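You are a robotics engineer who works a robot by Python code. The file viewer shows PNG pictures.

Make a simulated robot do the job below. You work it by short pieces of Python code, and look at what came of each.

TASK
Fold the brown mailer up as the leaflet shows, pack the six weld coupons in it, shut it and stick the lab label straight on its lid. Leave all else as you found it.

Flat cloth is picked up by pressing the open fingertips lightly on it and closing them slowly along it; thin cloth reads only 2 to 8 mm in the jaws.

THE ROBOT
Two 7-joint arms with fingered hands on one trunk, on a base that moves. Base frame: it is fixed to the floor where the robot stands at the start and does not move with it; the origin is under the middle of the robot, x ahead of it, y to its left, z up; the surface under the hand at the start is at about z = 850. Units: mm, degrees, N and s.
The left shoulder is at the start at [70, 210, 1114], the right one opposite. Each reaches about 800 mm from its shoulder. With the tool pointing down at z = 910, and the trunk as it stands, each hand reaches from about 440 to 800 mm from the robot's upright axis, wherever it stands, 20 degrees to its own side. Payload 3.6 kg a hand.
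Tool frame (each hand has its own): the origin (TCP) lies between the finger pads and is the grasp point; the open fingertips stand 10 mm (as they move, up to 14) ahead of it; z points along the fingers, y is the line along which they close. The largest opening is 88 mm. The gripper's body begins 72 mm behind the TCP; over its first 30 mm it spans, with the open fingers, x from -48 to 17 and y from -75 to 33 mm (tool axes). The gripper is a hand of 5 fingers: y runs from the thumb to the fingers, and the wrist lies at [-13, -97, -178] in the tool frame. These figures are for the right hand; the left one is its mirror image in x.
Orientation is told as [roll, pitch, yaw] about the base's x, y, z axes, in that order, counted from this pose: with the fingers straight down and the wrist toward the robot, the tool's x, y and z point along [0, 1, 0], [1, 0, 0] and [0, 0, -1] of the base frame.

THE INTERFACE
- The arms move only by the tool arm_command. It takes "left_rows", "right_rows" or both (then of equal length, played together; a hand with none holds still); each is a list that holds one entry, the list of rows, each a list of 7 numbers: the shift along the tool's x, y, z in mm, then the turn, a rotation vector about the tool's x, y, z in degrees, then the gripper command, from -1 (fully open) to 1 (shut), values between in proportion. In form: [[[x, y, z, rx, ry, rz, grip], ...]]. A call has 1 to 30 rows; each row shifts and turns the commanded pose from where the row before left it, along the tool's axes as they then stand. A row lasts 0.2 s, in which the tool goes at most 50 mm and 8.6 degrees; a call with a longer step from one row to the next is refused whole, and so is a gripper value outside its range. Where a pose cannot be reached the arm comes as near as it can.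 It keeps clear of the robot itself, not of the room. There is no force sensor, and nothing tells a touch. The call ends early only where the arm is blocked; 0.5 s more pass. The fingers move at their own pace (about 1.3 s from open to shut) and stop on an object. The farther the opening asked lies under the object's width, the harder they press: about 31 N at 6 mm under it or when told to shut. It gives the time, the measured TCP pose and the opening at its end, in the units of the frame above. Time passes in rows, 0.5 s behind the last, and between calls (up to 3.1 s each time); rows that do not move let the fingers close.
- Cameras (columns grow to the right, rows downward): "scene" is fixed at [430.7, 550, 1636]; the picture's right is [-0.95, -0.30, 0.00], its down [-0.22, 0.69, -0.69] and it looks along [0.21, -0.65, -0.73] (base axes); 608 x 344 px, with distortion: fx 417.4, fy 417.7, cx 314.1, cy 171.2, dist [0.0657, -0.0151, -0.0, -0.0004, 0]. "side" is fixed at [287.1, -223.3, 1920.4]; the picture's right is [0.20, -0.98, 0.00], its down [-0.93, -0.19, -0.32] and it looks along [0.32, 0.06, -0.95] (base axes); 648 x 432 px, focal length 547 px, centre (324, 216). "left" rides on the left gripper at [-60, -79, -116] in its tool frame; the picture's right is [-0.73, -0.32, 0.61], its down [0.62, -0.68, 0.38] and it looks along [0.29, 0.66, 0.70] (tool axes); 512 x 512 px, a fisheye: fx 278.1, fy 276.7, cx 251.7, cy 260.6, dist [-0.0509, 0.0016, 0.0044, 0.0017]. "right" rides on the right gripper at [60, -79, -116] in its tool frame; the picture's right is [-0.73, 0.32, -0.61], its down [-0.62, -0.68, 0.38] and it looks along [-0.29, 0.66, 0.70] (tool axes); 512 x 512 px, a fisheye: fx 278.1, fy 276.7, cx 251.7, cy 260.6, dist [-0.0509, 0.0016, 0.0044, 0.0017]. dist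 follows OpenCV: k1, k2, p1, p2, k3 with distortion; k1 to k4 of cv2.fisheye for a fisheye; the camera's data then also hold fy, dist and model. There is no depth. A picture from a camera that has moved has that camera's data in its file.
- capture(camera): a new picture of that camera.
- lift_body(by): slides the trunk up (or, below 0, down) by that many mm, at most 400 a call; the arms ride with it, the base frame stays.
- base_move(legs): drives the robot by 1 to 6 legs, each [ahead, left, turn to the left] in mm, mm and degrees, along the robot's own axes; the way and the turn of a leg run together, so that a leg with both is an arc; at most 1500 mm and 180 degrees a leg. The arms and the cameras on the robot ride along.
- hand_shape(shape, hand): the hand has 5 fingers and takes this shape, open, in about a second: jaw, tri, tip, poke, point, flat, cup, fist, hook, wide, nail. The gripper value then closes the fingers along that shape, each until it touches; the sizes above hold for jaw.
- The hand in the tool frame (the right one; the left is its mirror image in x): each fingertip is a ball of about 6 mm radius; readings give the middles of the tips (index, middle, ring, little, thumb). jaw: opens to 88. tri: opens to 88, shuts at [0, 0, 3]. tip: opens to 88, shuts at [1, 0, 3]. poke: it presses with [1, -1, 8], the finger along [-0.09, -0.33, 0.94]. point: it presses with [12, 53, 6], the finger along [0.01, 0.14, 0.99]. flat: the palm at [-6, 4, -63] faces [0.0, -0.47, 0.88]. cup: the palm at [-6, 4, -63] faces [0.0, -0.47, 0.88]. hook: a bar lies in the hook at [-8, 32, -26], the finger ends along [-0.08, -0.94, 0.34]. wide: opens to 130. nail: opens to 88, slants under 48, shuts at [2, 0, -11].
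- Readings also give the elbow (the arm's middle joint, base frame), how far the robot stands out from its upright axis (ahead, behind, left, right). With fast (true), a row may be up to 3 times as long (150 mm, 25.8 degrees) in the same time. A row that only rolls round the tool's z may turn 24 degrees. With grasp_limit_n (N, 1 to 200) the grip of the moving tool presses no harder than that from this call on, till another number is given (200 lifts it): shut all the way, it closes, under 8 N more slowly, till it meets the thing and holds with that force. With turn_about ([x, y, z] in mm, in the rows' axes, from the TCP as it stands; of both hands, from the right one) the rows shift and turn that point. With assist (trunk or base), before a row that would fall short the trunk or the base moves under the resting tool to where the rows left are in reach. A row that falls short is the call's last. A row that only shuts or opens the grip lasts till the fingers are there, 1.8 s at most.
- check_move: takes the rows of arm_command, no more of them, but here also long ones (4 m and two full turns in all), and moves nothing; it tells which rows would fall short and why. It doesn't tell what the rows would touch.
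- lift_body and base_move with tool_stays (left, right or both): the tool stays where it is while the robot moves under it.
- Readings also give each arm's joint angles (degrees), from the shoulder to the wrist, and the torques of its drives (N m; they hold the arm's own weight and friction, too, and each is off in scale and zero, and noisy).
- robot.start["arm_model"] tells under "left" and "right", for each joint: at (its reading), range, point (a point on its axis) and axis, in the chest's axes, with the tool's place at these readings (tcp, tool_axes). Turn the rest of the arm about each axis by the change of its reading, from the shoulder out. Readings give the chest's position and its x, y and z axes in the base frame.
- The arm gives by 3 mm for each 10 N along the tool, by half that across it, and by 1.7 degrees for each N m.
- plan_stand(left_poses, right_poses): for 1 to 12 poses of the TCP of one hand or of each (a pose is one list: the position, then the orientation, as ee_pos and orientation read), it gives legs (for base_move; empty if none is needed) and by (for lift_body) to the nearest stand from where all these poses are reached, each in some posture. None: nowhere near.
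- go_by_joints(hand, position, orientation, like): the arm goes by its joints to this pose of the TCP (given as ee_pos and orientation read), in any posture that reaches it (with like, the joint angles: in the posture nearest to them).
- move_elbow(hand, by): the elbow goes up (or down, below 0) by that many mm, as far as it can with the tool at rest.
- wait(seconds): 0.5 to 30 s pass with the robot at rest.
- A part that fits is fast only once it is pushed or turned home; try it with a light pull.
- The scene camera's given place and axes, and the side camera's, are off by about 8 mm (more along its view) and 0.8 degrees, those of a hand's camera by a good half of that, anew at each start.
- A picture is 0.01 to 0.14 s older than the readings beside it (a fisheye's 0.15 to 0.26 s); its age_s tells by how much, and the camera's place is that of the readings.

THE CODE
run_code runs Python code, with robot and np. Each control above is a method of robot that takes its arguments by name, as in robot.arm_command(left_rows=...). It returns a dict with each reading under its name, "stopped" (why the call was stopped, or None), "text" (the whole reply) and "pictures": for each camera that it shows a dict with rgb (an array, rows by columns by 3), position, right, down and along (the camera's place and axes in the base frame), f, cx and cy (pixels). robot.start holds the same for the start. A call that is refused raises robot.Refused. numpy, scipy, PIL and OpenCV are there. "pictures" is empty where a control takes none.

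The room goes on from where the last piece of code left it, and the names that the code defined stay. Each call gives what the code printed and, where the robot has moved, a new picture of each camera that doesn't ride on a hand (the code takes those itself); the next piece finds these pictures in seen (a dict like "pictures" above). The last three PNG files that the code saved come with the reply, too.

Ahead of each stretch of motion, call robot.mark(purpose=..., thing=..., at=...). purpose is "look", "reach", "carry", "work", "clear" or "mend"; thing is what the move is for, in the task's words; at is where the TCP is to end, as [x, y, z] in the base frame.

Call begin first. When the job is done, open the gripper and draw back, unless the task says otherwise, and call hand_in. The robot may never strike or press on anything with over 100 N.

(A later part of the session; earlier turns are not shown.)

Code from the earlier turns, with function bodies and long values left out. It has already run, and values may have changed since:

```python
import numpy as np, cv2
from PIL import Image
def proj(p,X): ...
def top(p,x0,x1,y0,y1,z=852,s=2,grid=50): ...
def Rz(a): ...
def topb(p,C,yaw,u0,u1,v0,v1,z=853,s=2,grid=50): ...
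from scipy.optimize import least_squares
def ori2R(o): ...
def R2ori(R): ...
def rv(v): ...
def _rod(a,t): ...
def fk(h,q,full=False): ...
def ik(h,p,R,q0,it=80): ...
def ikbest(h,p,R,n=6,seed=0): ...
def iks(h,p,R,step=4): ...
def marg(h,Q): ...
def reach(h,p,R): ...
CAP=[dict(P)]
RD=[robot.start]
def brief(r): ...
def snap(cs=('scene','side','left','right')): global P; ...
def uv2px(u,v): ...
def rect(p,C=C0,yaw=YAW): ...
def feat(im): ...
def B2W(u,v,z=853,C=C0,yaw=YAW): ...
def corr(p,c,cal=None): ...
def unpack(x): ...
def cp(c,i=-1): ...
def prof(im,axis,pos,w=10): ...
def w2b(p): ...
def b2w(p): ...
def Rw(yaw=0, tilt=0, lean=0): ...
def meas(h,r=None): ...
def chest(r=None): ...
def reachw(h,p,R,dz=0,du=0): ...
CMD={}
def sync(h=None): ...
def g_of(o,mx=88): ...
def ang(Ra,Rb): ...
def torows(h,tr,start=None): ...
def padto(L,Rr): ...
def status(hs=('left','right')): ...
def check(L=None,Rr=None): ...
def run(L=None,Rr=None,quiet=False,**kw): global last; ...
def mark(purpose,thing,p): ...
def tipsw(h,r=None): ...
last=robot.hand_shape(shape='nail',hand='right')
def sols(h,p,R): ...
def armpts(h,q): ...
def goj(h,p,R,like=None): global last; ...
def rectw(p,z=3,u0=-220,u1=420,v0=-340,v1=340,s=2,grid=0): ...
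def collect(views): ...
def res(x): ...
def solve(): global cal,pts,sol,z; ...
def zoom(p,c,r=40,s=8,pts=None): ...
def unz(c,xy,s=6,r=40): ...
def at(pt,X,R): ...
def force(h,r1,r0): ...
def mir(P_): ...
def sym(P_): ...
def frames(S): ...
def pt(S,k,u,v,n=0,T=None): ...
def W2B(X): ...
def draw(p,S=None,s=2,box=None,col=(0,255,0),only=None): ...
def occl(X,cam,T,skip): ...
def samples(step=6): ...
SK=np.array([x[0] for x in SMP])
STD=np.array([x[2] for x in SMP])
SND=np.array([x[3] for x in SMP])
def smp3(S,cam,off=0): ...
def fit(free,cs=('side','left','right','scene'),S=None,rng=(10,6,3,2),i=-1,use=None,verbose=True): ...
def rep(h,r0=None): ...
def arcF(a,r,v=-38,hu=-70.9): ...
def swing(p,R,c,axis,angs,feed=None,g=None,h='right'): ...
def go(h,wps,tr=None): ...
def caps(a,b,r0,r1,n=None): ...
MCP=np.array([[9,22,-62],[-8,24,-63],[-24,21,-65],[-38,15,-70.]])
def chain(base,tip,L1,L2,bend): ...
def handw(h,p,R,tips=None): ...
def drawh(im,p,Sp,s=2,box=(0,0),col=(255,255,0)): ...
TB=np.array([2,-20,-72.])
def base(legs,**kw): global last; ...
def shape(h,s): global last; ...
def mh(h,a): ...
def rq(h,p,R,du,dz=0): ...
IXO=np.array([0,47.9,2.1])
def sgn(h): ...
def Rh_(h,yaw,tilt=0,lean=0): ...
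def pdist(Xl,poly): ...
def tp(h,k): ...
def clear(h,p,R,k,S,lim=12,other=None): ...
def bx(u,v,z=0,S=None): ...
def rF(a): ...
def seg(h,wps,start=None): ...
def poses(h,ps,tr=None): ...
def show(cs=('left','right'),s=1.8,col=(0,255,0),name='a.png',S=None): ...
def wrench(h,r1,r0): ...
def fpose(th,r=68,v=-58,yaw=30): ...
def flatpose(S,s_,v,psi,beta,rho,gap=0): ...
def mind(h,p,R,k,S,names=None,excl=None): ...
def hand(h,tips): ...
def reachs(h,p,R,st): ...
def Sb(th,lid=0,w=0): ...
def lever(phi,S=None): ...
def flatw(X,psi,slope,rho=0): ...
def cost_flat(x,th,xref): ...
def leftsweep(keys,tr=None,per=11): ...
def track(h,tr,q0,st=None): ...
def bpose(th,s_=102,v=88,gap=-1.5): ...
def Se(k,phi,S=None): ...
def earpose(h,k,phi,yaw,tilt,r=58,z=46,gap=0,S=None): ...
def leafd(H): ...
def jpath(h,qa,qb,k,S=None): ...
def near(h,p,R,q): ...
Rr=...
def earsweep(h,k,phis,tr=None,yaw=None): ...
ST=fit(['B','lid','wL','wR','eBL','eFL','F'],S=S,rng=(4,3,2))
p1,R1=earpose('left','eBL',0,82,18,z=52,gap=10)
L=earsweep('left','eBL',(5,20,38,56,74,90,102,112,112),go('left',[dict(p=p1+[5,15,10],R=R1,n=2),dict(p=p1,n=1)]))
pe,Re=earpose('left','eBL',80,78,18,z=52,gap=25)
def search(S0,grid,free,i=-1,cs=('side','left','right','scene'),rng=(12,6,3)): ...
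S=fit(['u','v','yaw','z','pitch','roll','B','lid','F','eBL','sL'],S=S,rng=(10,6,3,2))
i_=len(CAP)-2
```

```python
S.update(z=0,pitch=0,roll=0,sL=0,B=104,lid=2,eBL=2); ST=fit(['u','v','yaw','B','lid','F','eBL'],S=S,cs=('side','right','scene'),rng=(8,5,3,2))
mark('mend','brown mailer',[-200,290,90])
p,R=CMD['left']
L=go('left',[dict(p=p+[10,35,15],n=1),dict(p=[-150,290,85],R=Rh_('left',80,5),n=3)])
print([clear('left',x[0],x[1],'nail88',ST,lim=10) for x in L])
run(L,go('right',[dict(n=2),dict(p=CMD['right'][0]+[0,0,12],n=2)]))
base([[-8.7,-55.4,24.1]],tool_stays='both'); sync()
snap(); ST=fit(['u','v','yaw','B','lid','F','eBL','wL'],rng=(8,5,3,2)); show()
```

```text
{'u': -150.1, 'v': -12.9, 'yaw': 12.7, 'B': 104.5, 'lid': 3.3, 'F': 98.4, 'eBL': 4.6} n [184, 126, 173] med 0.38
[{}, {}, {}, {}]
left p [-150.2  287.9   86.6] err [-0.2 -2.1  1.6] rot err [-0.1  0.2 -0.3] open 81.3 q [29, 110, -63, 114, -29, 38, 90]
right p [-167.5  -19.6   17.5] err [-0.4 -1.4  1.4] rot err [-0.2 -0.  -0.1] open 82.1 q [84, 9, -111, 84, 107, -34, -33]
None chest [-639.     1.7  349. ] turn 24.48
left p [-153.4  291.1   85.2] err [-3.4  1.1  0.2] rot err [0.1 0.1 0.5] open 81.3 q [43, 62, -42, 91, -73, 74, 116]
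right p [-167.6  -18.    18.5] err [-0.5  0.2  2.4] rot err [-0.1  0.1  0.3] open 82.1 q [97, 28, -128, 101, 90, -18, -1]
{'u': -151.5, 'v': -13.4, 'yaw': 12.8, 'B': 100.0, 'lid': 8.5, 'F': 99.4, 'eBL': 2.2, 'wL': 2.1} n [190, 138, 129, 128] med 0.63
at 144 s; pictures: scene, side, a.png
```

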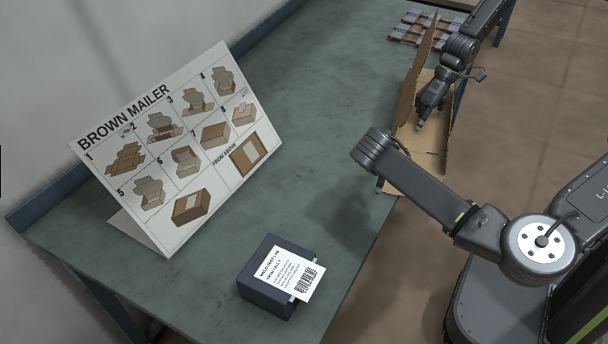

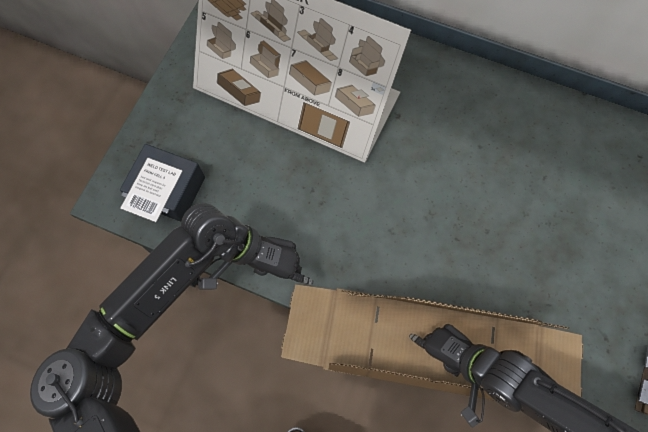

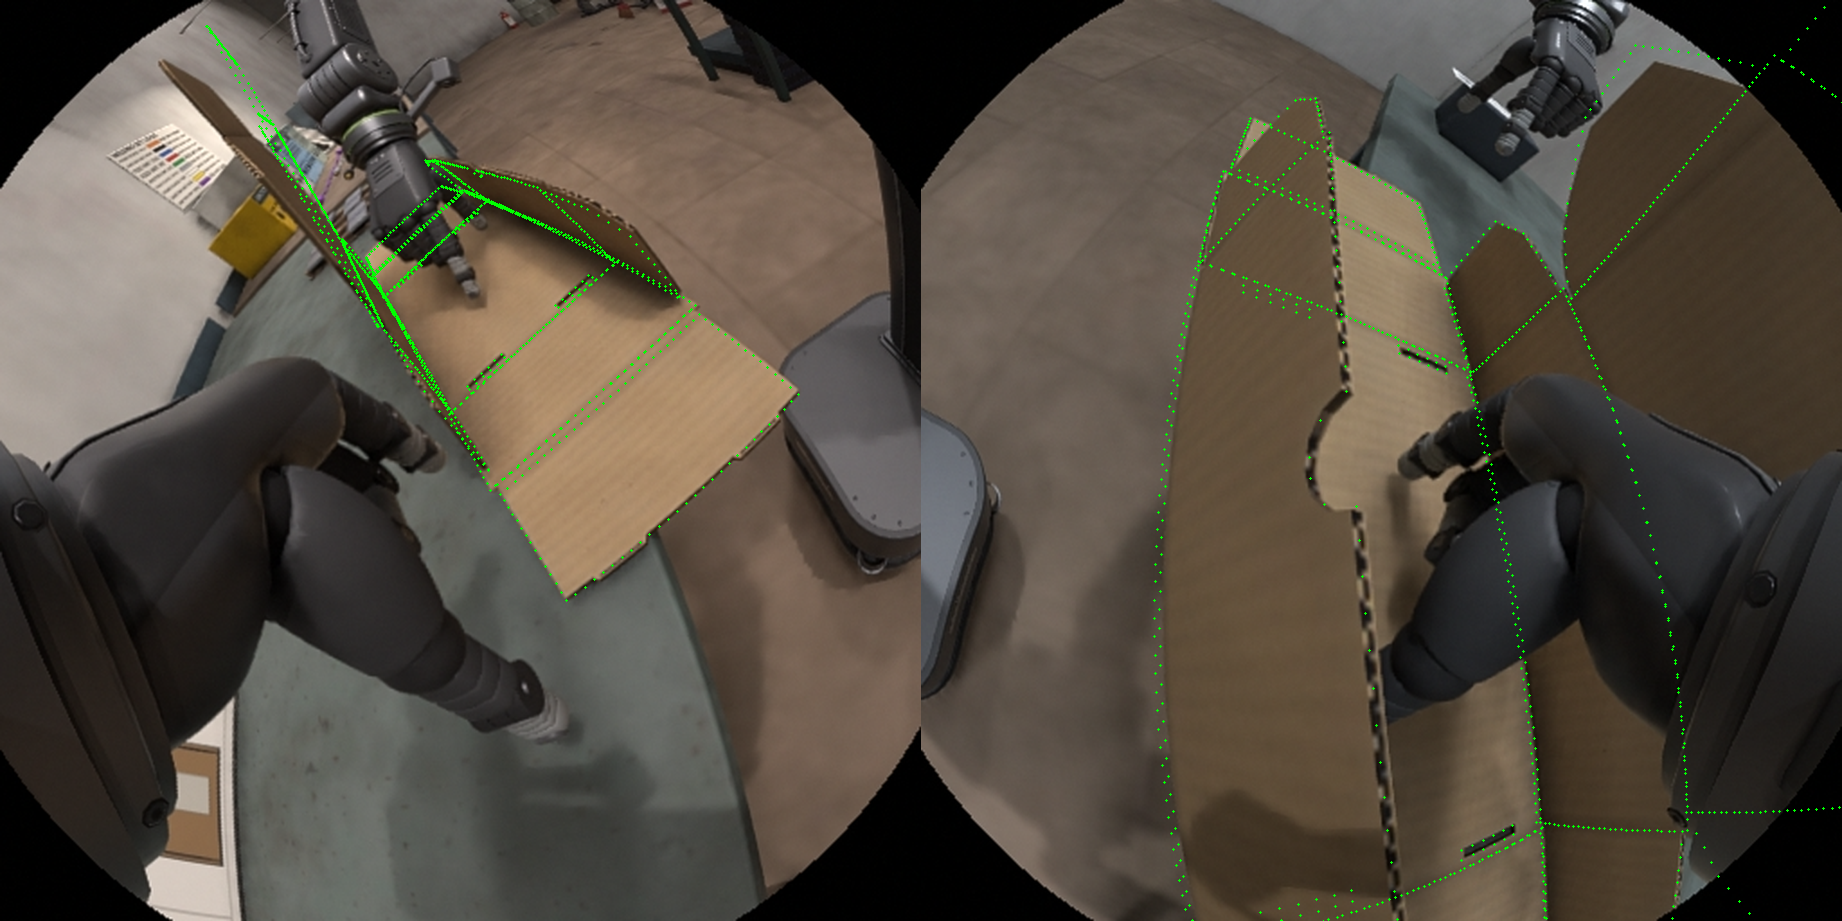

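```python
def fit(free,cs=('side','left','right','scene'),S=None,rng=(10,6,3,2),i=-1,use=None,verbose=True):
    S=dict(S or ST); ps=[cp(c,i) for c in cs]; rd=last if i==-1 else RD[i]
    HH=np.vstack([handw(h,*meas(h,rd),rd[h+'_fingertips']) for h in ('left','right')])
    for rg in rng:
        D=[]
        for p in ps:
            cam=b2w(p['position']); X=smp3(S,cam); XB=W2B(X); q=proj(p,XB)
            tn=proj(p,W2B(smp3(S,cam,STD)))-q; on=proj(p,W2B(smp3(S,cam,SND)))-q
            nn=np.c_[-tn[:,1],tn[:,0]]/np.linalg.norm(tn,axis=1)[:,None]; sc=(nn*on).sum(1); nn*=np.sign(sc)[:,None]
            H,W=p['rgb'].shape[:2]; dist=np.linalg.norm(XB-p['position'],axis=1)
            ok=occl(X,cam,frames(S),SK)&(q[:,0]>3)&(q[:,0]<W-4)&(q[:,1]>3)&(q[:,1]<H-4)&((XB-p['position'])@p['along']>0.48*dist)
            ok&=np.abs(sc)*dist/p['f']>0.12
            dr=(X-cam)/dist[:,None]; hc=HH[:,:3]-cam; tt=dr@hc.T; dd=np.sqrt(np.maximum((hc**2).sum(1)[None]-tt**2,0))
            ok&=~((dd<HH[None,:,3]+2)&(tt>25)&(tt<dist[:,None])).any(1)
            if use: ok&=np.isin(SK,use)
            f=p['rgb'].astype(np.float32); ts=np.arange(-20,20.01,.25)
            G=(q[:,None,:]+ts[None,:,None]*nn[:,None,:]).astype(np.float32)
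            col=cv2.remap(cv2.GaussianBlur(f,(0,0),0.6),G[...,0],G[...,1],cv2.INTER_LINEAR); lc=np.log(col+12)
            ch=lc[...,0]-lc[...,2]; gi=np.abs(np.gradient(lc.mean(-1),axis=1))*4; gc=-np.gradient(ch,axis=1)*4
            g=gi+1.5*np.maximum(gc,0); lim=np.maximum(1.5,rg*p['f']/dist)
            brown=(col[...,0]>1.27*col[...,2])&(col[...,0]>28); g=g*np.roll(brown,7,1)*np.exp(-0.5*(ts[None]/lim[:,None])**2)
            g[np.abs(ts)[None]>lim[:,None]]=0; j=g.argmax(1); ok&=(g.max(1)>0.08)&(np.abs(ts[j])<lim-.3)
            D.append((p,cam,ok,nn,((q*nn).sum(1)+ts[j]),dist/p['f']))
        def rs(x):
            S2=dict(S); S2.update(zip(free,x)); r=[]
            for p,cam,ok,nn,tg,mm in D: r.append((((proj(p,W2B(smp3(S2,cam)))*nn).sum(1)-tg)*mm/(0.7+0.4*mm))[ok])
            r.append((x-x0)*0.15); return np.concatenate(r)
        x0=np.array([S[k] for k in free]); so=least_squares(rs,x0,loss='cauchy',f_scale=max(0.9,rg/4)); S.update(zip(free,so.x))
    if verbose: print({k:round(float(S[k]),1) for k in free},'n',[int(d[2].sum()) for d in D],'med',round(float(np.median(np.abs(so.fun))),2))
    return S
S=dict(ST); S.update(B=101,lid=2,wL=7); ST=fit(['u','v','yaw','B','lid','F','eBL','wL'],S=S); show()
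RQ=Rh_('left',78,0); e0=bx(-72,250); print(e0)
e1=np.array([-141-72,238,0.])
L=go('left',[dict(p=at(IXO,e0+[-22,-3,35],RQ),R=RQ,n=4),dict(p=at(IXO,e0+[-20,-3,-6],RQ),n=2),dict(p=at(IXO,e1+[-6.5,0,-6],RQ),v=14)])
print([clear('left',x[0],x[1],'nail88',ST,lim=10) for x in L[:7]]); check(L)
```

```text
{'u': -150.9, 'v': -13.1, 'yaw': 12.8, 'B': 102.3, 'lid': -2.3, 'F': 97.9, 'eBL': -0.3, 'wL': 3.4} n [191, 232, 210, 138] med 0.42
[-276.59585178  214.64887383    0.        ]
[{}, {}, {}, {}, {}, {}, {'iL': (2, (-1, 49, -2))}]
every row is in reach
left fingertips at the last pose, as now bent (base frame): [[407.0, -147.0, 845.0], [413.0, -96.0, 887.0], [427.0, -93.0, 893.0], [437.0, -92.0, 899.0], [406.0, -49.0, 846.0]]
at 146 s; pictures: scene, side, a.png
```

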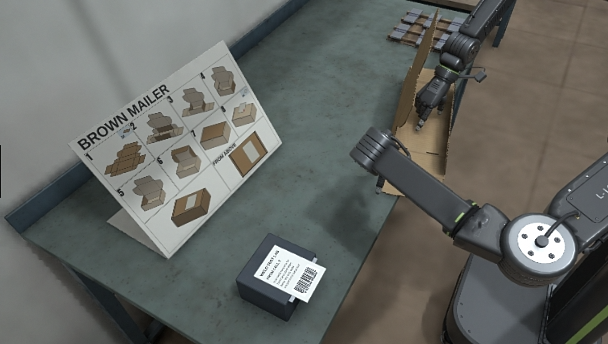

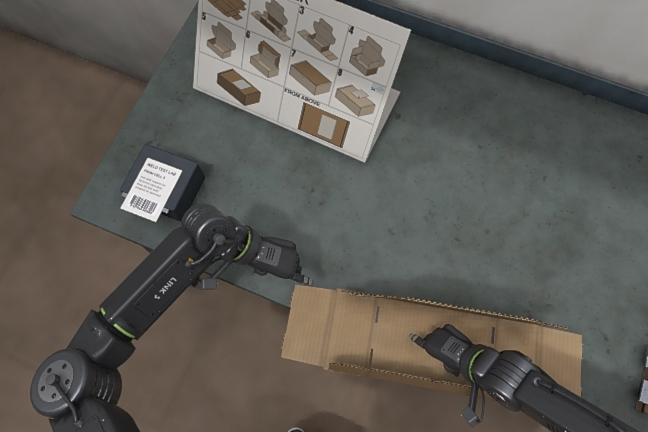

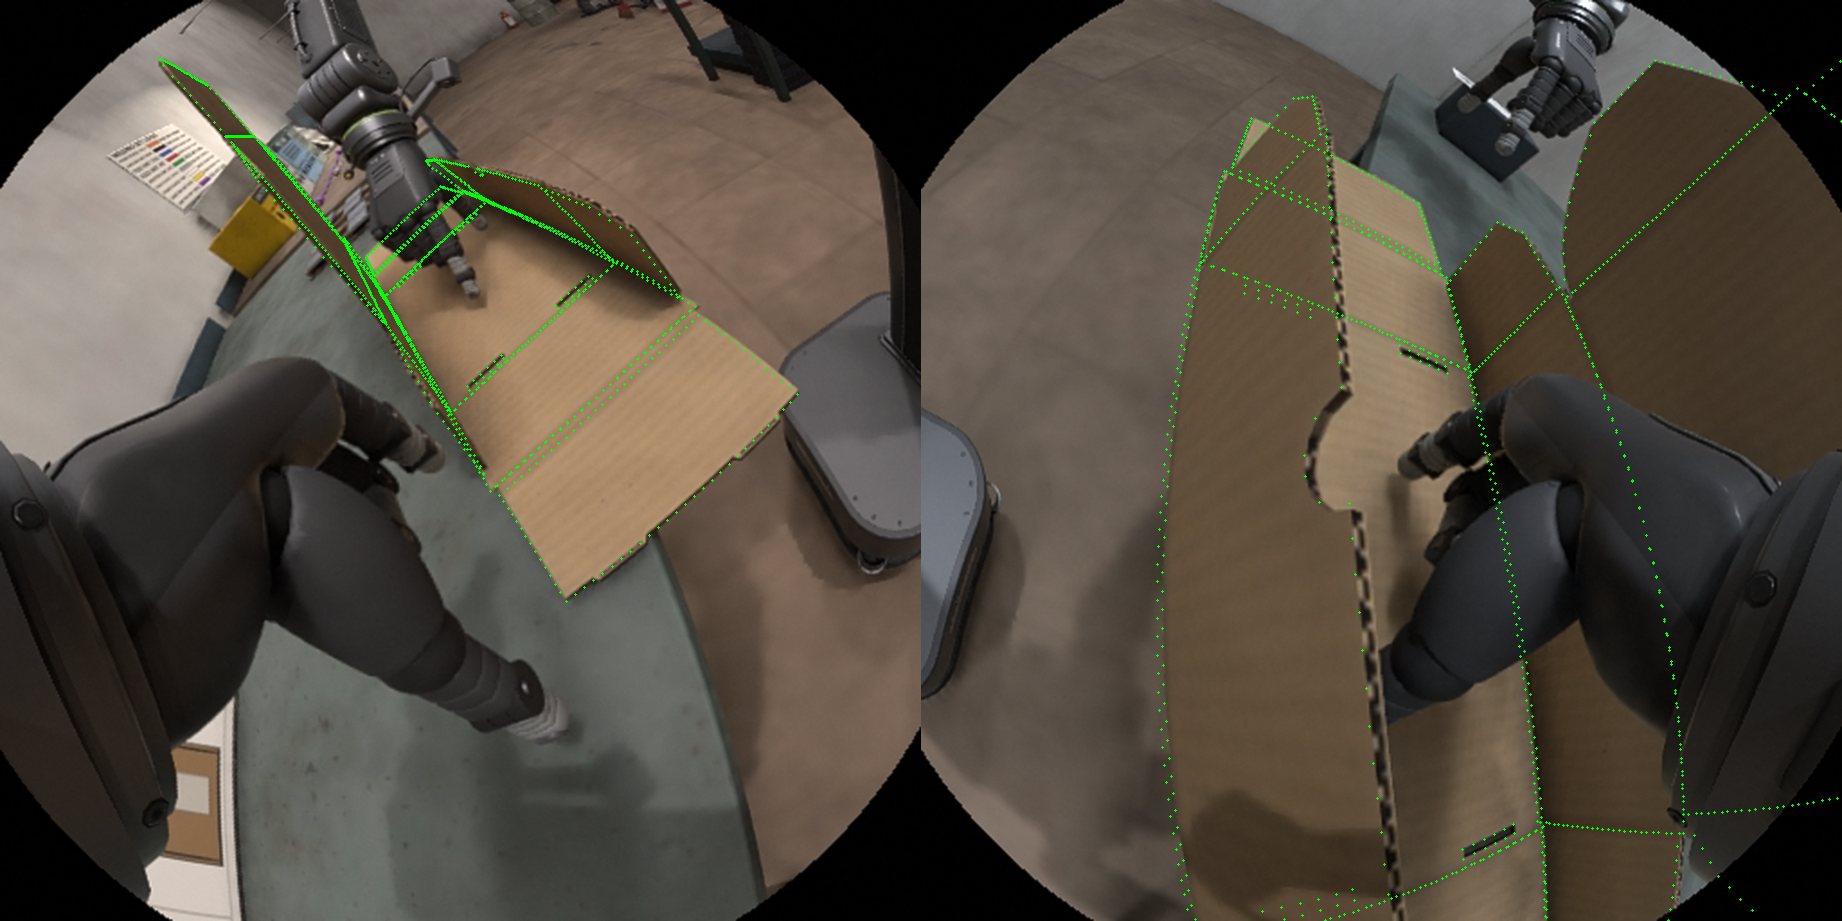

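```python
mark('mend','brown mailer',L[-1][0])
run(L)
snap(); ST=search(ST,[dict(u=u,v=v,yaw=y) for u,v,y in ((-141,-10,0),(-135,-10,2),(-146,-8,-1))],['u','v','yaw'],cs=('side','left')); ST=fit(['u','v','yaw','B','lid','F','eBL','wL']); show()
```

```text
left p [-228.5  284.2   -2.4] err [ 0.9 -0.6  1.5] rot err [-0.2 -0.1 -0.1] open 81.3 q [28, 70, -48, 104, -78, 56, 116]
right p [-167.6  -18.    18.8] err [0.  0.  0.3] rot err [0. 0. 0.] open 82.1 q [97, 28, -128, 101, 90, -18, -1]
{'u': -132.5, 'v': -9.5, 'yaw': 2.3} n [198, 191] med 0.52
{'u': -133.8, 'v': -10.0, 'yaw': 2.0, 'B': 99.6, 'lid': -0.6, 'F': 99.9, 'eBL': -0.0, 'wL': 4.4} n [244, 177, 181, 277] med 0.46
at 149 s; pictures: scene, side, a.png
```

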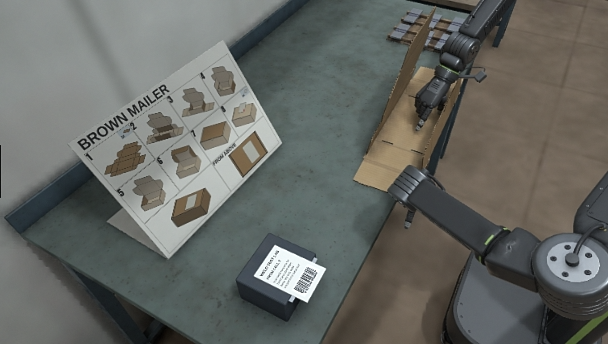

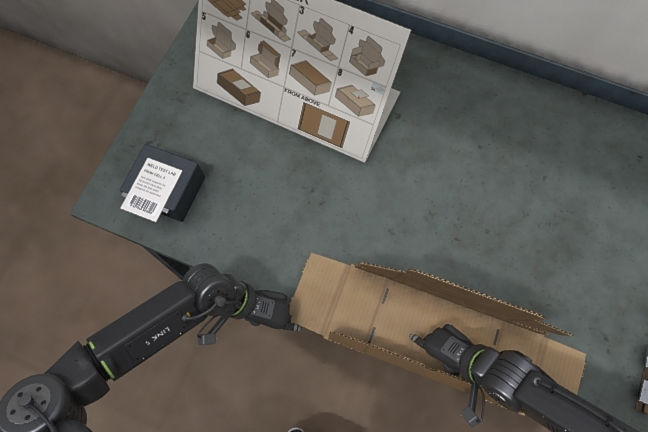

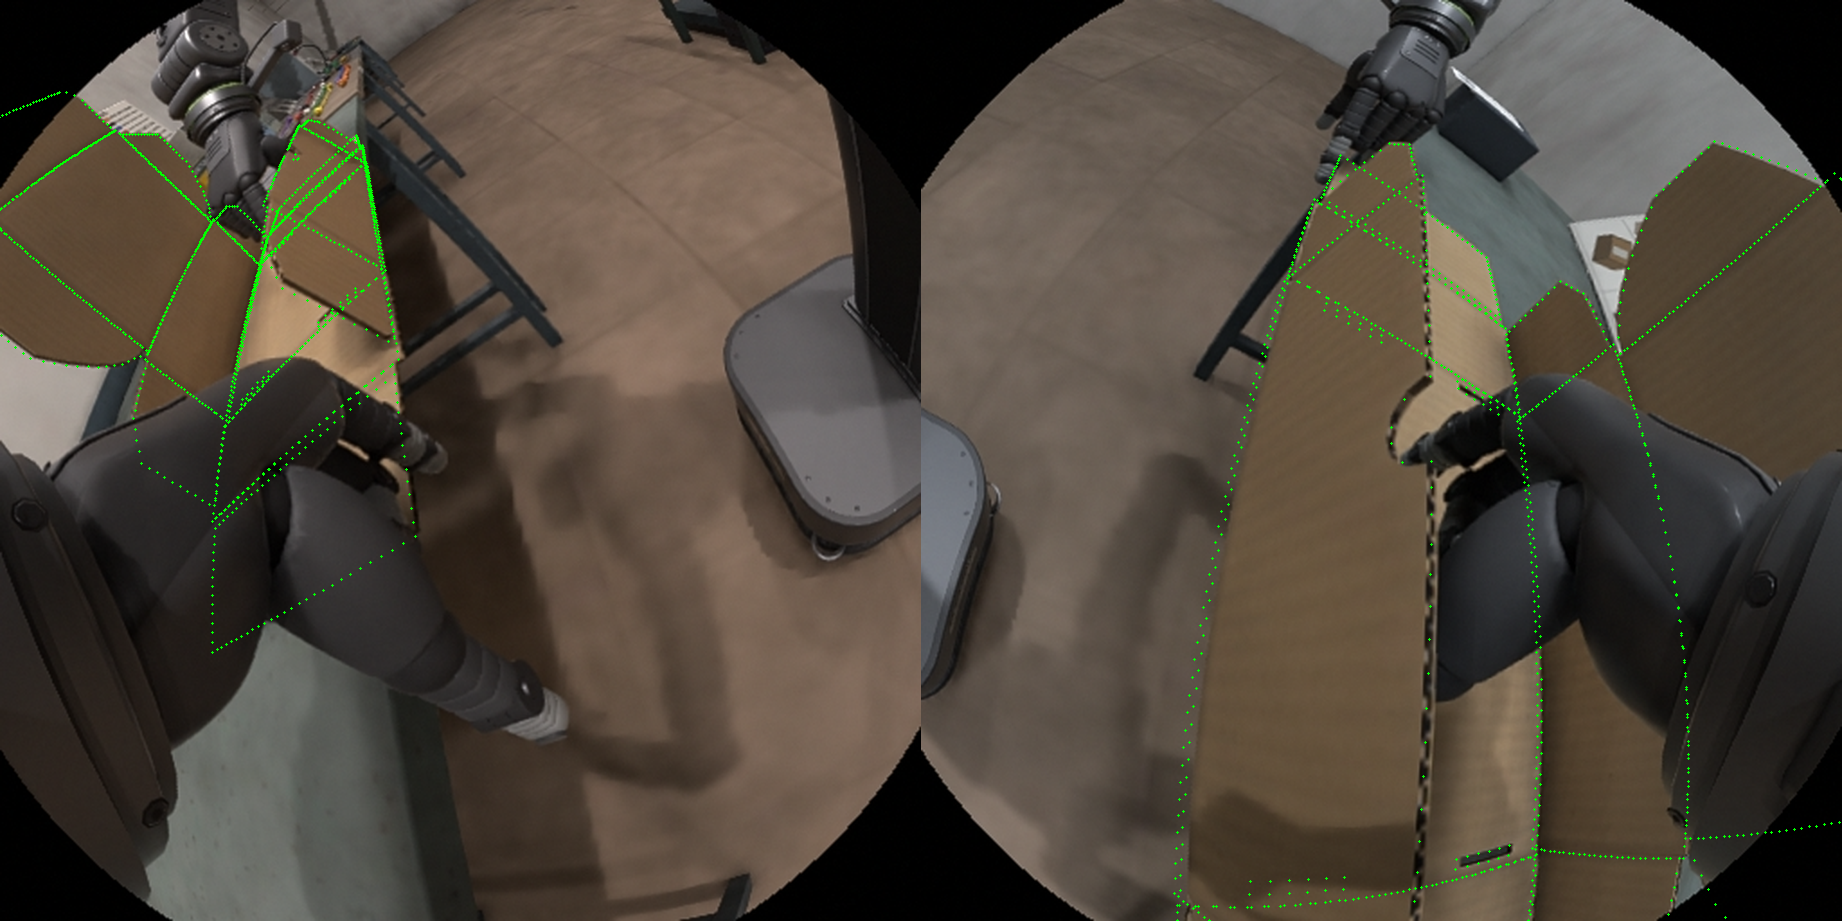

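```python
snap()
status()
import inspect
print(ST)
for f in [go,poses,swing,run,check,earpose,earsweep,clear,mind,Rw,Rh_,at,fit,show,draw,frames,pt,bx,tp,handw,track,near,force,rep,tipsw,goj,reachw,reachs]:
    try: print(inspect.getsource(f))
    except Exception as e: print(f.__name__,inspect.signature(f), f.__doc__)
```

```text
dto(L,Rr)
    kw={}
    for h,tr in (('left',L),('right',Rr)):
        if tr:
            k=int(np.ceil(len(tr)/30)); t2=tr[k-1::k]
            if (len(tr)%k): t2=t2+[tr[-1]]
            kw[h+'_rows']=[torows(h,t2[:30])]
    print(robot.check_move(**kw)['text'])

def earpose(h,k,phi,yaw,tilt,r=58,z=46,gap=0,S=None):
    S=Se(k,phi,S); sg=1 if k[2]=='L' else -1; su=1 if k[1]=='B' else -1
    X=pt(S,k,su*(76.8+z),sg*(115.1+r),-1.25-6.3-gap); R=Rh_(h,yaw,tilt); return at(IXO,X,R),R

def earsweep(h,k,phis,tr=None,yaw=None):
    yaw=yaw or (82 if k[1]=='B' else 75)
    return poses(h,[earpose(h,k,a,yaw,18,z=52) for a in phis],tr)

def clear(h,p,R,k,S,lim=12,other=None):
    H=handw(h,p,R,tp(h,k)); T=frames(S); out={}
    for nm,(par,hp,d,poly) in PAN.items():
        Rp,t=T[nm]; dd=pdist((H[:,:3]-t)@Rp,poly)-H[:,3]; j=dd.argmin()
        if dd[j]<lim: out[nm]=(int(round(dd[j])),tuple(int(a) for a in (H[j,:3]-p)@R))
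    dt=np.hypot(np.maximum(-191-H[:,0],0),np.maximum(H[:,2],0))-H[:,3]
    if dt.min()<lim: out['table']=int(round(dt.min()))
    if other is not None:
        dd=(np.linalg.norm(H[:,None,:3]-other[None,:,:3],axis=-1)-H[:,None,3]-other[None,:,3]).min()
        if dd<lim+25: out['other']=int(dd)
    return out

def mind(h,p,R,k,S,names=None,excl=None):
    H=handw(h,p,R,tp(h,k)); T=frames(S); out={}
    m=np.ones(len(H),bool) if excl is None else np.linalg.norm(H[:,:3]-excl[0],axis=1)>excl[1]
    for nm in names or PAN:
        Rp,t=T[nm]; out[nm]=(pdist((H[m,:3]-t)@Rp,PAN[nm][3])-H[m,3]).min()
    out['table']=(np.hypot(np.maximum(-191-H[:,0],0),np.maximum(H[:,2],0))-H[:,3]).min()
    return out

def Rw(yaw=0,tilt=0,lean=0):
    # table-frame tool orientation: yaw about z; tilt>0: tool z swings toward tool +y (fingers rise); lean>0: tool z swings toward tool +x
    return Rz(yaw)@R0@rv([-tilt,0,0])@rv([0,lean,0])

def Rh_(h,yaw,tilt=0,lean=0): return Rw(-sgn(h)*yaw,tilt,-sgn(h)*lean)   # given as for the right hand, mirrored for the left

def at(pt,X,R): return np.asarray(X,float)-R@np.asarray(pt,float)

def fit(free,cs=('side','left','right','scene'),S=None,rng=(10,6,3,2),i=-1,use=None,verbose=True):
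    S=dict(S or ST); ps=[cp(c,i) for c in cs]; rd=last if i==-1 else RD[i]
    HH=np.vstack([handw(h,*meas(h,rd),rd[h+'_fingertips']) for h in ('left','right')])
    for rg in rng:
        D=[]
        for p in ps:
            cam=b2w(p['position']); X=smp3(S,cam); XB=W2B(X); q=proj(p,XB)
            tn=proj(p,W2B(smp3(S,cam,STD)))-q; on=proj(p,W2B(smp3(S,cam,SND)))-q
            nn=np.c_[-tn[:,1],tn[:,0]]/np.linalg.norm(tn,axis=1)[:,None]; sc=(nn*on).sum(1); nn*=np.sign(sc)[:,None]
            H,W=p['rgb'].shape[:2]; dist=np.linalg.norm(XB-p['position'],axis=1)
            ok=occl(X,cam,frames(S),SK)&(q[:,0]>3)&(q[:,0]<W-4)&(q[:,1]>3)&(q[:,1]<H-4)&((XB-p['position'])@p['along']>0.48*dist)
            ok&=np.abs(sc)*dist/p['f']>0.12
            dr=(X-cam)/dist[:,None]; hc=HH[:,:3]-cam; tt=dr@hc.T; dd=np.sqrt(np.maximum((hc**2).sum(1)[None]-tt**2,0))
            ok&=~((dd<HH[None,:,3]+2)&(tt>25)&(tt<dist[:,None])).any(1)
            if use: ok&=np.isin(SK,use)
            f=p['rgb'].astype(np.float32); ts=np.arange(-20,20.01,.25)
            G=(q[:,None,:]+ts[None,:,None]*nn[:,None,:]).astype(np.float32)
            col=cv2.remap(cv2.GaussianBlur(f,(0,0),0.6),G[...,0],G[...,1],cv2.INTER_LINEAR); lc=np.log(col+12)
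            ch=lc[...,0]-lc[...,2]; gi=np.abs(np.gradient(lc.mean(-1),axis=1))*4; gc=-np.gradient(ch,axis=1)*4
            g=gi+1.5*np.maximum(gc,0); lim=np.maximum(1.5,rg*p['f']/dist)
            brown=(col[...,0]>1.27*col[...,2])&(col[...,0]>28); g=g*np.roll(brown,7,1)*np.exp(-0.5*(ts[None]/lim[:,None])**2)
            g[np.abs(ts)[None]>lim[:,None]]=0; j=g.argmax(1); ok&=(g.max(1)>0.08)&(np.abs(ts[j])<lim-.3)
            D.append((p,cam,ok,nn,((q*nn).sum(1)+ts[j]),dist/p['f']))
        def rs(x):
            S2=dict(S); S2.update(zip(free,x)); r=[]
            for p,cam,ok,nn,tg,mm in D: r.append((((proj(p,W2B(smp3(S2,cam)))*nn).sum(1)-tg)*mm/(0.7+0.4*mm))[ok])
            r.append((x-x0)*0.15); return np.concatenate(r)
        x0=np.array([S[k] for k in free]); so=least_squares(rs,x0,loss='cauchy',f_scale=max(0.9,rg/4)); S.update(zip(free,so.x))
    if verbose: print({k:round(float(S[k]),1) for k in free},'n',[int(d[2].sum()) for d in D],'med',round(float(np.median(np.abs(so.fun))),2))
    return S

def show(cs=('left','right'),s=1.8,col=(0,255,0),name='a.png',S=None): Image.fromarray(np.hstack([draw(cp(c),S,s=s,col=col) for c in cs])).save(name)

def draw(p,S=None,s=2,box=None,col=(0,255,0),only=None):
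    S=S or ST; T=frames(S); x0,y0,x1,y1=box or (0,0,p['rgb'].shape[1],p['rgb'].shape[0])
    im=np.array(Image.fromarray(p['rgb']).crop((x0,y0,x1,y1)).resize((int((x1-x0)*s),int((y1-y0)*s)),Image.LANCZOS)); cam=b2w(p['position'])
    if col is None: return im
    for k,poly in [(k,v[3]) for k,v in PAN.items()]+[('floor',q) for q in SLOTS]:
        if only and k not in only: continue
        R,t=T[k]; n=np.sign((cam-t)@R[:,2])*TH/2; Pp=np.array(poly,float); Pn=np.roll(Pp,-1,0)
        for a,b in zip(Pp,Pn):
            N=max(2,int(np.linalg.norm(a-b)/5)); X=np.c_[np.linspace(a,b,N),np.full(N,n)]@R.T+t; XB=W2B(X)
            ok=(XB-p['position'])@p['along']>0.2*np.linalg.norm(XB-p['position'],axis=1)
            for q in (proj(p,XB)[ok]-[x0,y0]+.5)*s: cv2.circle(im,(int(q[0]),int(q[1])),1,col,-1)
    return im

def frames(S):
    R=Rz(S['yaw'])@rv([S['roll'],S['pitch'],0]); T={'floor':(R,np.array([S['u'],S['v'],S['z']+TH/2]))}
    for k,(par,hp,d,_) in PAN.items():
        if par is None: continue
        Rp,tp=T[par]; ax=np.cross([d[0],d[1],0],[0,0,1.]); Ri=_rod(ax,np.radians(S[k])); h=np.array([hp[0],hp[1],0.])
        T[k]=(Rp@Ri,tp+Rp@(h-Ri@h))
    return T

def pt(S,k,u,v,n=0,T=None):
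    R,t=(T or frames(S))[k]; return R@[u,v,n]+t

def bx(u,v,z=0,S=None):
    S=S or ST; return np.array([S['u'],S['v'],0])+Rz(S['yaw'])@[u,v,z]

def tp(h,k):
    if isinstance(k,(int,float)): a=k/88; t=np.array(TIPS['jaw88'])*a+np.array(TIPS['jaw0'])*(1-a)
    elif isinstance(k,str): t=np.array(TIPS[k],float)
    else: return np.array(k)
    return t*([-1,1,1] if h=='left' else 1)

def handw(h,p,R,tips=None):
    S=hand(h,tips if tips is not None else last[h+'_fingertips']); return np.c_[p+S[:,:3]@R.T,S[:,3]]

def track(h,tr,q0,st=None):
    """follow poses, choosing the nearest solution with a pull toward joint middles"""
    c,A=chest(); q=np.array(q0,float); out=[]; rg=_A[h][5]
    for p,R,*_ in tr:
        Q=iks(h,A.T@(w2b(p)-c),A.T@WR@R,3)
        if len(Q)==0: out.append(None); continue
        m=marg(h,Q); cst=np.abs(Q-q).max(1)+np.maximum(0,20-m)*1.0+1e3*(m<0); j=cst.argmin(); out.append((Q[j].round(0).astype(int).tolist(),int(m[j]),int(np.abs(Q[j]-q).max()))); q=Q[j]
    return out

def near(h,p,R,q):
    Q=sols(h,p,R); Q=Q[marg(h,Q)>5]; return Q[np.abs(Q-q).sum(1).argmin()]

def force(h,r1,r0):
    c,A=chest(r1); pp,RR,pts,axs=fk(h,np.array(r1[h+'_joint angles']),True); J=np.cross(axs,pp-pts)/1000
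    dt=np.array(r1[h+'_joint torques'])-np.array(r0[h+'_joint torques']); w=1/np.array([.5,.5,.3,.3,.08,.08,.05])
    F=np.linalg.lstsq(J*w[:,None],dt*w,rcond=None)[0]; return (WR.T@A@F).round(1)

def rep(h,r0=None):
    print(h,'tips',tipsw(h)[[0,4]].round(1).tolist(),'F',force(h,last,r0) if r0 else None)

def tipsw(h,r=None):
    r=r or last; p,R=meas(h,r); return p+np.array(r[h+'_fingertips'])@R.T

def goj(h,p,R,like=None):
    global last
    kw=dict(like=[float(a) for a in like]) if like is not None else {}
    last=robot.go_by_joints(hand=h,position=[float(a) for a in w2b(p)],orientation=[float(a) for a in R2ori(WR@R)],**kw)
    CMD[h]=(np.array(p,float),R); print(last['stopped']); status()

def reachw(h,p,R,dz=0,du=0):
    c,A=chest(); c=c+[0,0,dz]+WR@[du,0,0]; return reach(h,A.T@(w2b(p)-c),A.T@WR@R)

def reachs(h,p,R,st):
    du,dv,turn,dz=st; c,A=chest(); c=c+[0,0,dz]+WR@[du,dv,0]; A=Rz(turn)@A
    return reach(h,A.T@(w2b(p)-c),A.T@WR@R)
at 152 s; pictures: none, as the robot has not moved
```

```python
print({k:round(float(v),1) for k,v in ST.items()})
show(name='a.png')
Image.fromarray(draw(cp('side'),s=2.4,col=None)).save('b.png')
Image.fromarray(draw(cp('scene'),s=2.4,col=None)).save('c.png')
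```

```text
{'F': 99.9, 'B': 99.6, 'lid': -0.6, 'tuck': 0.0, 'eFL': -0.2, 'eBL': -0.0, 'sL': 0.0, 'rL': 0.0, 'iL': 0.0, 'wL': 4.4, 'eFR': 0.0, 'eBR': 0.0, 'sR': 0.0, 'rR': 0.0, 'iR': 0.0, 'wR': -0.9, 'u': -133.8, 'v': -10.0, 'yaw': 2.0, 'z': 0.0, 'pitch': 0.0, 'roll': 0.0}
at 152 s; pictures: a.png, b.png, c.png
```

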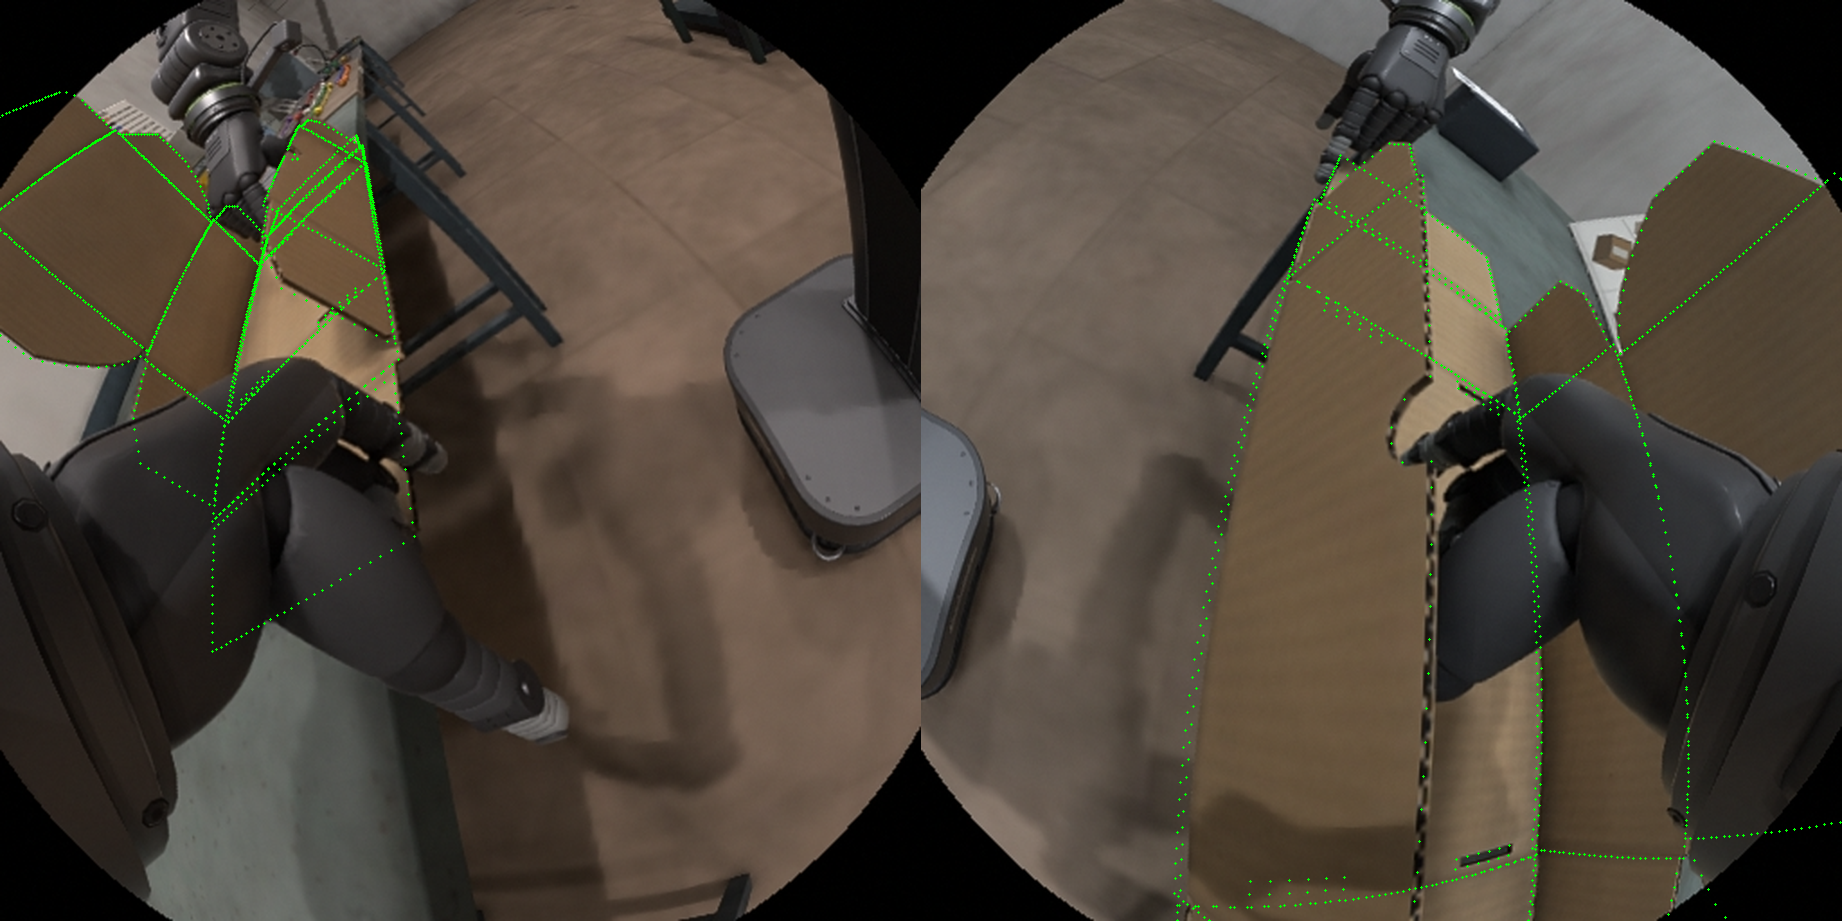

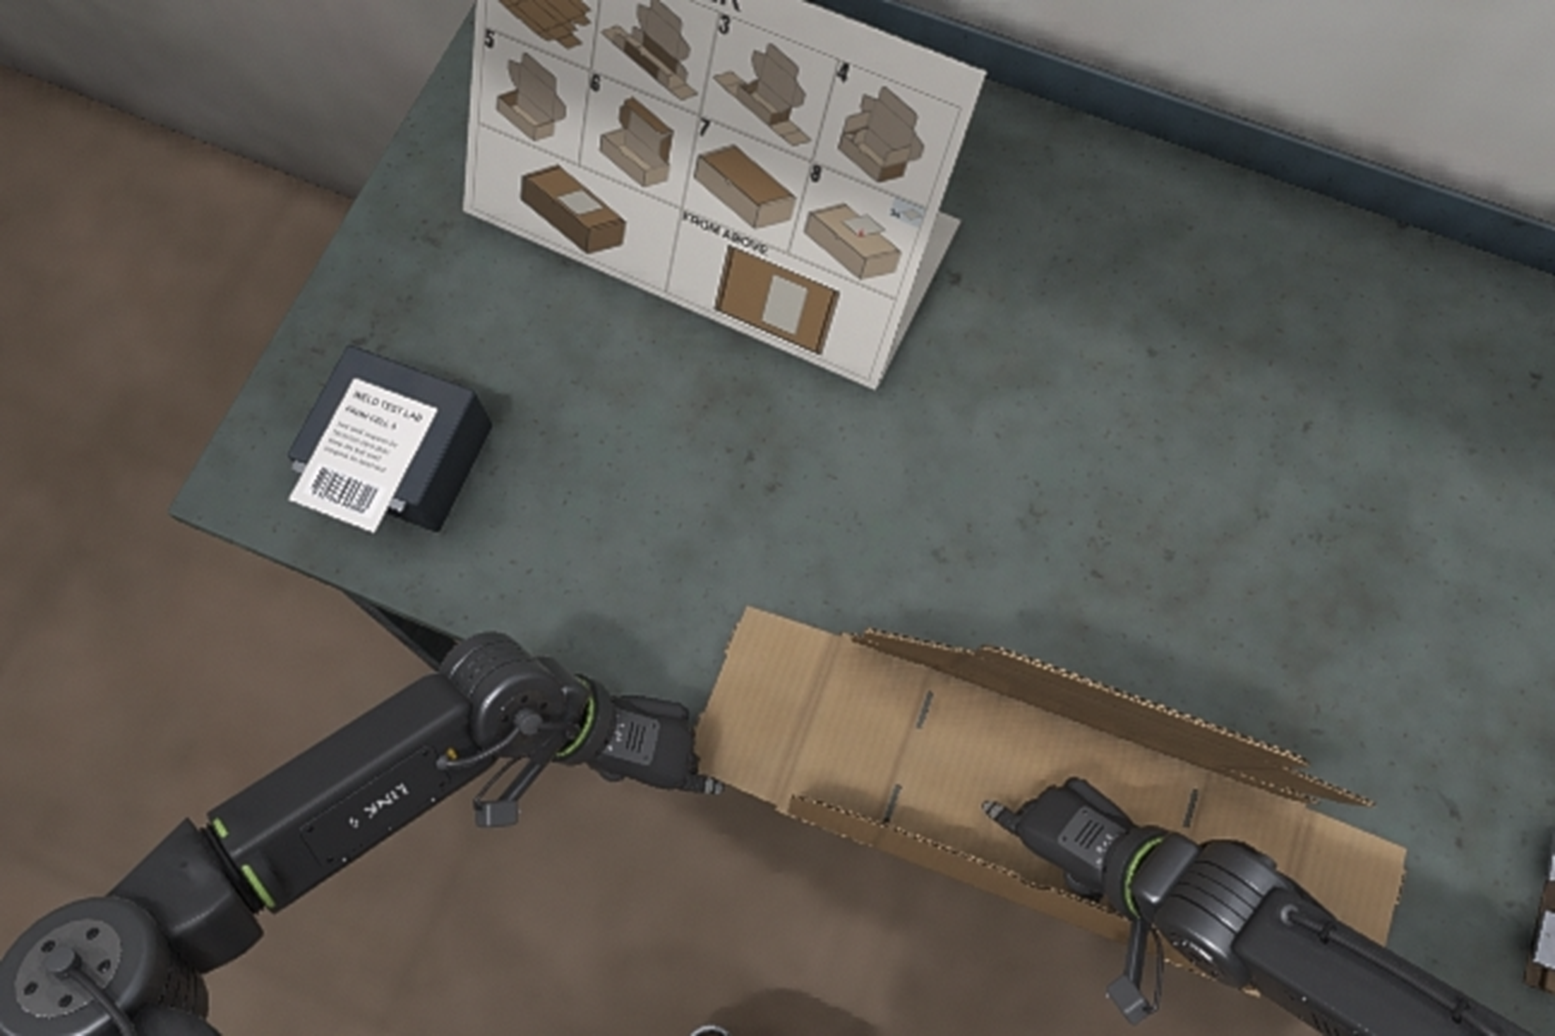

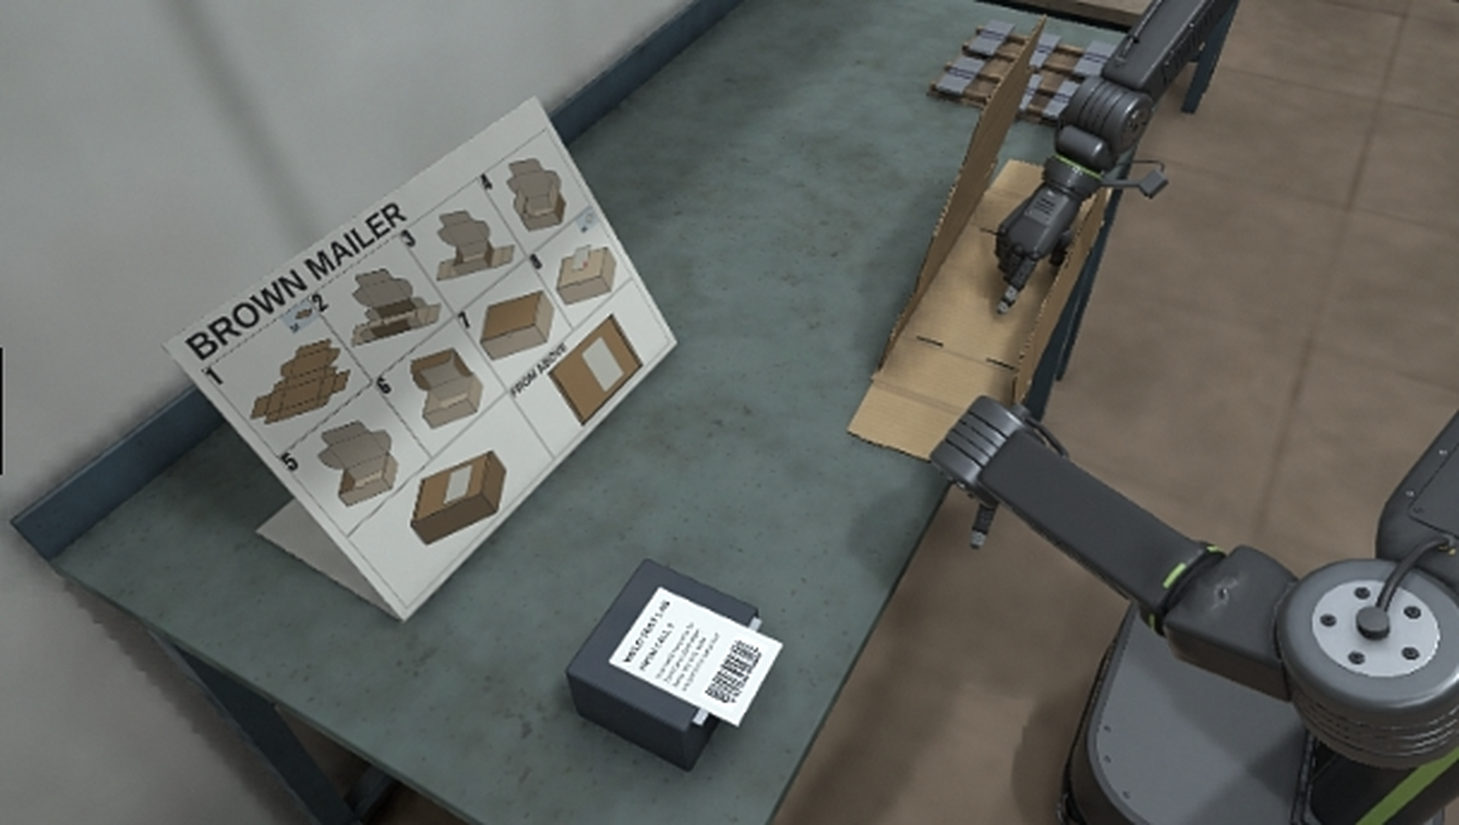

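```python
print(MCP,TB)
qR=np.array(last['right_joint angles']); qL=np.array(last['left_joint angles'])
print(mind('right',*meas('right'),'nail88',ST,['F','B','lid','floor']))
print(tipsw('left').round(1), tipsw('right').round(1))
def holdp(h,u,v,yaw,lean=0,z=8.7,tilt=0):
    R=Rh_(h,yaw,tilt)
    R=R@rv([0,-sgn(h)*lean,0])
    return at([0,0,2.05],[u,v,z],R),R
S1=dict(ST,u=-141.5,yaw=0.2)
for yaw in (72,82,90):
  for lean in (0,-10,-20):
    p,R=holdp('right',-172 if yaw<80 else -177,-25,yaw,lean)
    H=handw('right',p,R,tp('right','nail88'))
    # wall angle at contact
    a=[F for F in np.arange(110,60,-1.) if mind('right',p,R,'nail88',dict(S1,F=F),['F'])['F']>0]
    print(yaw,lean,'F contact',a[0] if a else None,clear('right',p,R,'nail88',dict(S1,F=a[0]),lim=3),track('right',[(p,R)],qR))
for yaw in (72,82,90):
  for lean in (-10,0,10):
    p,R=holdp('right',-120,-25,yaw,lean)
    a=[B for B in np.arange(110,60,-1.) if min(v for k,v in mind('right',p,R,'nail88',dict(S1,B=B),['B','lid','wR']).items() if k!='table')>0]
    print(yaw,lean,'B contact',a[0] if a else None,clear('right',p,R,'nail88',dict(S1,B=a[0]),lim=3),track('right',[(p,R)],qR))
```

```text
[[  9.  22. -62.]
 [ -8.  24. -63.]
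 [-24.  21. -65.]
 [-38.  15. -70.]] [  2. -20. -72.]
{'F': np.float64(4.5240256348394965), 'B': np.float64(47.404743411871536), 'lid': np.float64(44.29142216083886), 'floor': np.float64(7.0872725106371925), 'table': np.float64(9.587272510637192)}
[[-217.8  236.4   -4.6]
 [-222.4  288.7   36.9]
 [-208.8  295.4   43.4]
 [-199.9  297.6   49.2]
 [-239.   333.7   -3.6]] [[-153.1   28.5   16.7]
 [-161.2  -23.9   58.8]
 [-148.7  -30.5   66. ]
 [-141.2  -34.2   70.4]
 [-182.9  -66.8   18.4]]
72 0 F contact 106.0 {'floor': (-1, (0, -50, 2)), 'F': (0, (1, -24, -62)), 'table': 1} [([95, 29, -128, 101, 89, -18, -1], 19, 1)]
72 -10 F contact 97.0 {'floor': (-1, (0, -49, 2)), 'F': (0, (1, -19, -72)), 'table': 1} [([74, 38, -101, 108, 56, -38, 7], 36, 33)]
72 -20 F contact 88.0 {'floor': (-1, (0, -49, 1)), 'F': (1, (1, -19, -71)), 'table': 1} [([54, 38, -80, 113, 38, -52, 2], 28, 51)]
82 0 F contact 105.0 {'floor': (-1, (0, -50, 2)), 'F': (1, (1, -24, -62)), 'table': 1} [([78, 36, -104, 99, 92, -36, -25], 43, 24)]
82 -10 F contact 95.0 {'floor': (-1, (0, -50, 1)), 'F': (1, (2, -20, -72)), 'table': 1} [([89, 34, -119, 106, 71, -24, -4], 28, 19)]
82 -20 F contact 86.0 {'floor': (-1, (0, -50, 1)), 'F': (1, (2, -20, -71)), 'table': 1} [([62, 40, -89, 112, 49, -43, -8], 32, 41)]
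90 0 F contact 107.0 {'floor': (-1, (0, -50, 2)), 'F': (0, (9, 22, -62)), 'table': 1} [([70, 35, -92, 95, 95, -47, -39], 34, 37)]
90 -10 F contact 97.0 {'floor': (-1, (0, -50, 2)), 'F': (1, (2, -20, -72)), 'table': 1} [([89, 34, -119, 103, 89, -24, -27], 28, 26)]
90 -20 F contact 87.0 {'floor': (-1, (0, -49, 2)), 'F': (0, (1, -4, -79)), 'table': 1} [([71, 40, -98, 109, 60, -35, -18], 34, 30)]
72 -10 B contact 101.0 {'floor': (-1, (0, -49, 2)), 'B': (1, (-36, 18, -57)), 'lid': (0, (-38, 14, -70)), 'table': 1} [([93, 27, -125, 95, 74, -19, 6], 22, 16)]
72 0 B contact 93.0 {'floor': (-1, (0, -50, 2)), 'B': (0, (-37, 14, -70)), 'lid': (0, (-37, 14, -70)), 'table': 1} [([83, 30, -110, 88, 99, -31, -22], 37, 20)]
72 10 B contact 84.0 {'floor': (-1, (0, -50, 2)), 'B': (0, (-38, 14, -70)), 'lid': (3, (-38, 14, -70)), 'table': 1} [([75, 30, -98, 79, 109, -43, -33], 37, 31)]
82 -10 B contact 102.0 {'floor': (-1, (0, -50, 1)), 'B': (2, (-36, 18, -57)), 'lid': (0, (-38, 15, -70)), 'wR': (1, (-12, -97, -178)), 'table': 1} [([83, 31, -110, 91, 90, -29, -28], 37, 26)]
82 0 B contact 93.0 {'floor': (-1, (0, -50, 2)), 'B': (1, (-38, 15, -70)), 'lid': (1, (-12, -97, -178)), 'wR': (0, (-12, -97, -178)), 'table': 1} [([72, 31, -92, 83, 98, -46, -39], 35, 37)]
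82 10 B contact 83.0 {'floor': (-1, (0, -50, 1)), 'B': (2, (-38, 15, -70)), 'lid': (2, (-13, -97, -178)), 'wR': (1, (-13, -97, -178)), 'table': 1} [([69, 27, -86, 73, 107, -56, -45], 24, 43)]
90 -10 B contact 98.0 {'floor': (-1, (0, -50, 1)), 'lid': (2, (-13, -97, -178)), 'wR': (1, (-13, -97, -178)), 'table': 1} [([69, 33, -89, 88, 90, -44, -45], 37, 43)]
90 0 B contact 88.0 {'floor': (-1, (0, -50, 2)), 'table': 1} [([65, 28, -80, 79, 96, -57, -50], 24, 48)]
90 10 B contact 79.0 {'floor': (-1, (0, -50, 2)), 'lid': (0, (-13, -97, -178)), 'wR': (0, (-13, -97, -178)), 'table': 1} [([71, 24, -89, 67, 113, -60, -55], 20, 54)]
at 152 s; pictures: none, as the robot has not moved
```

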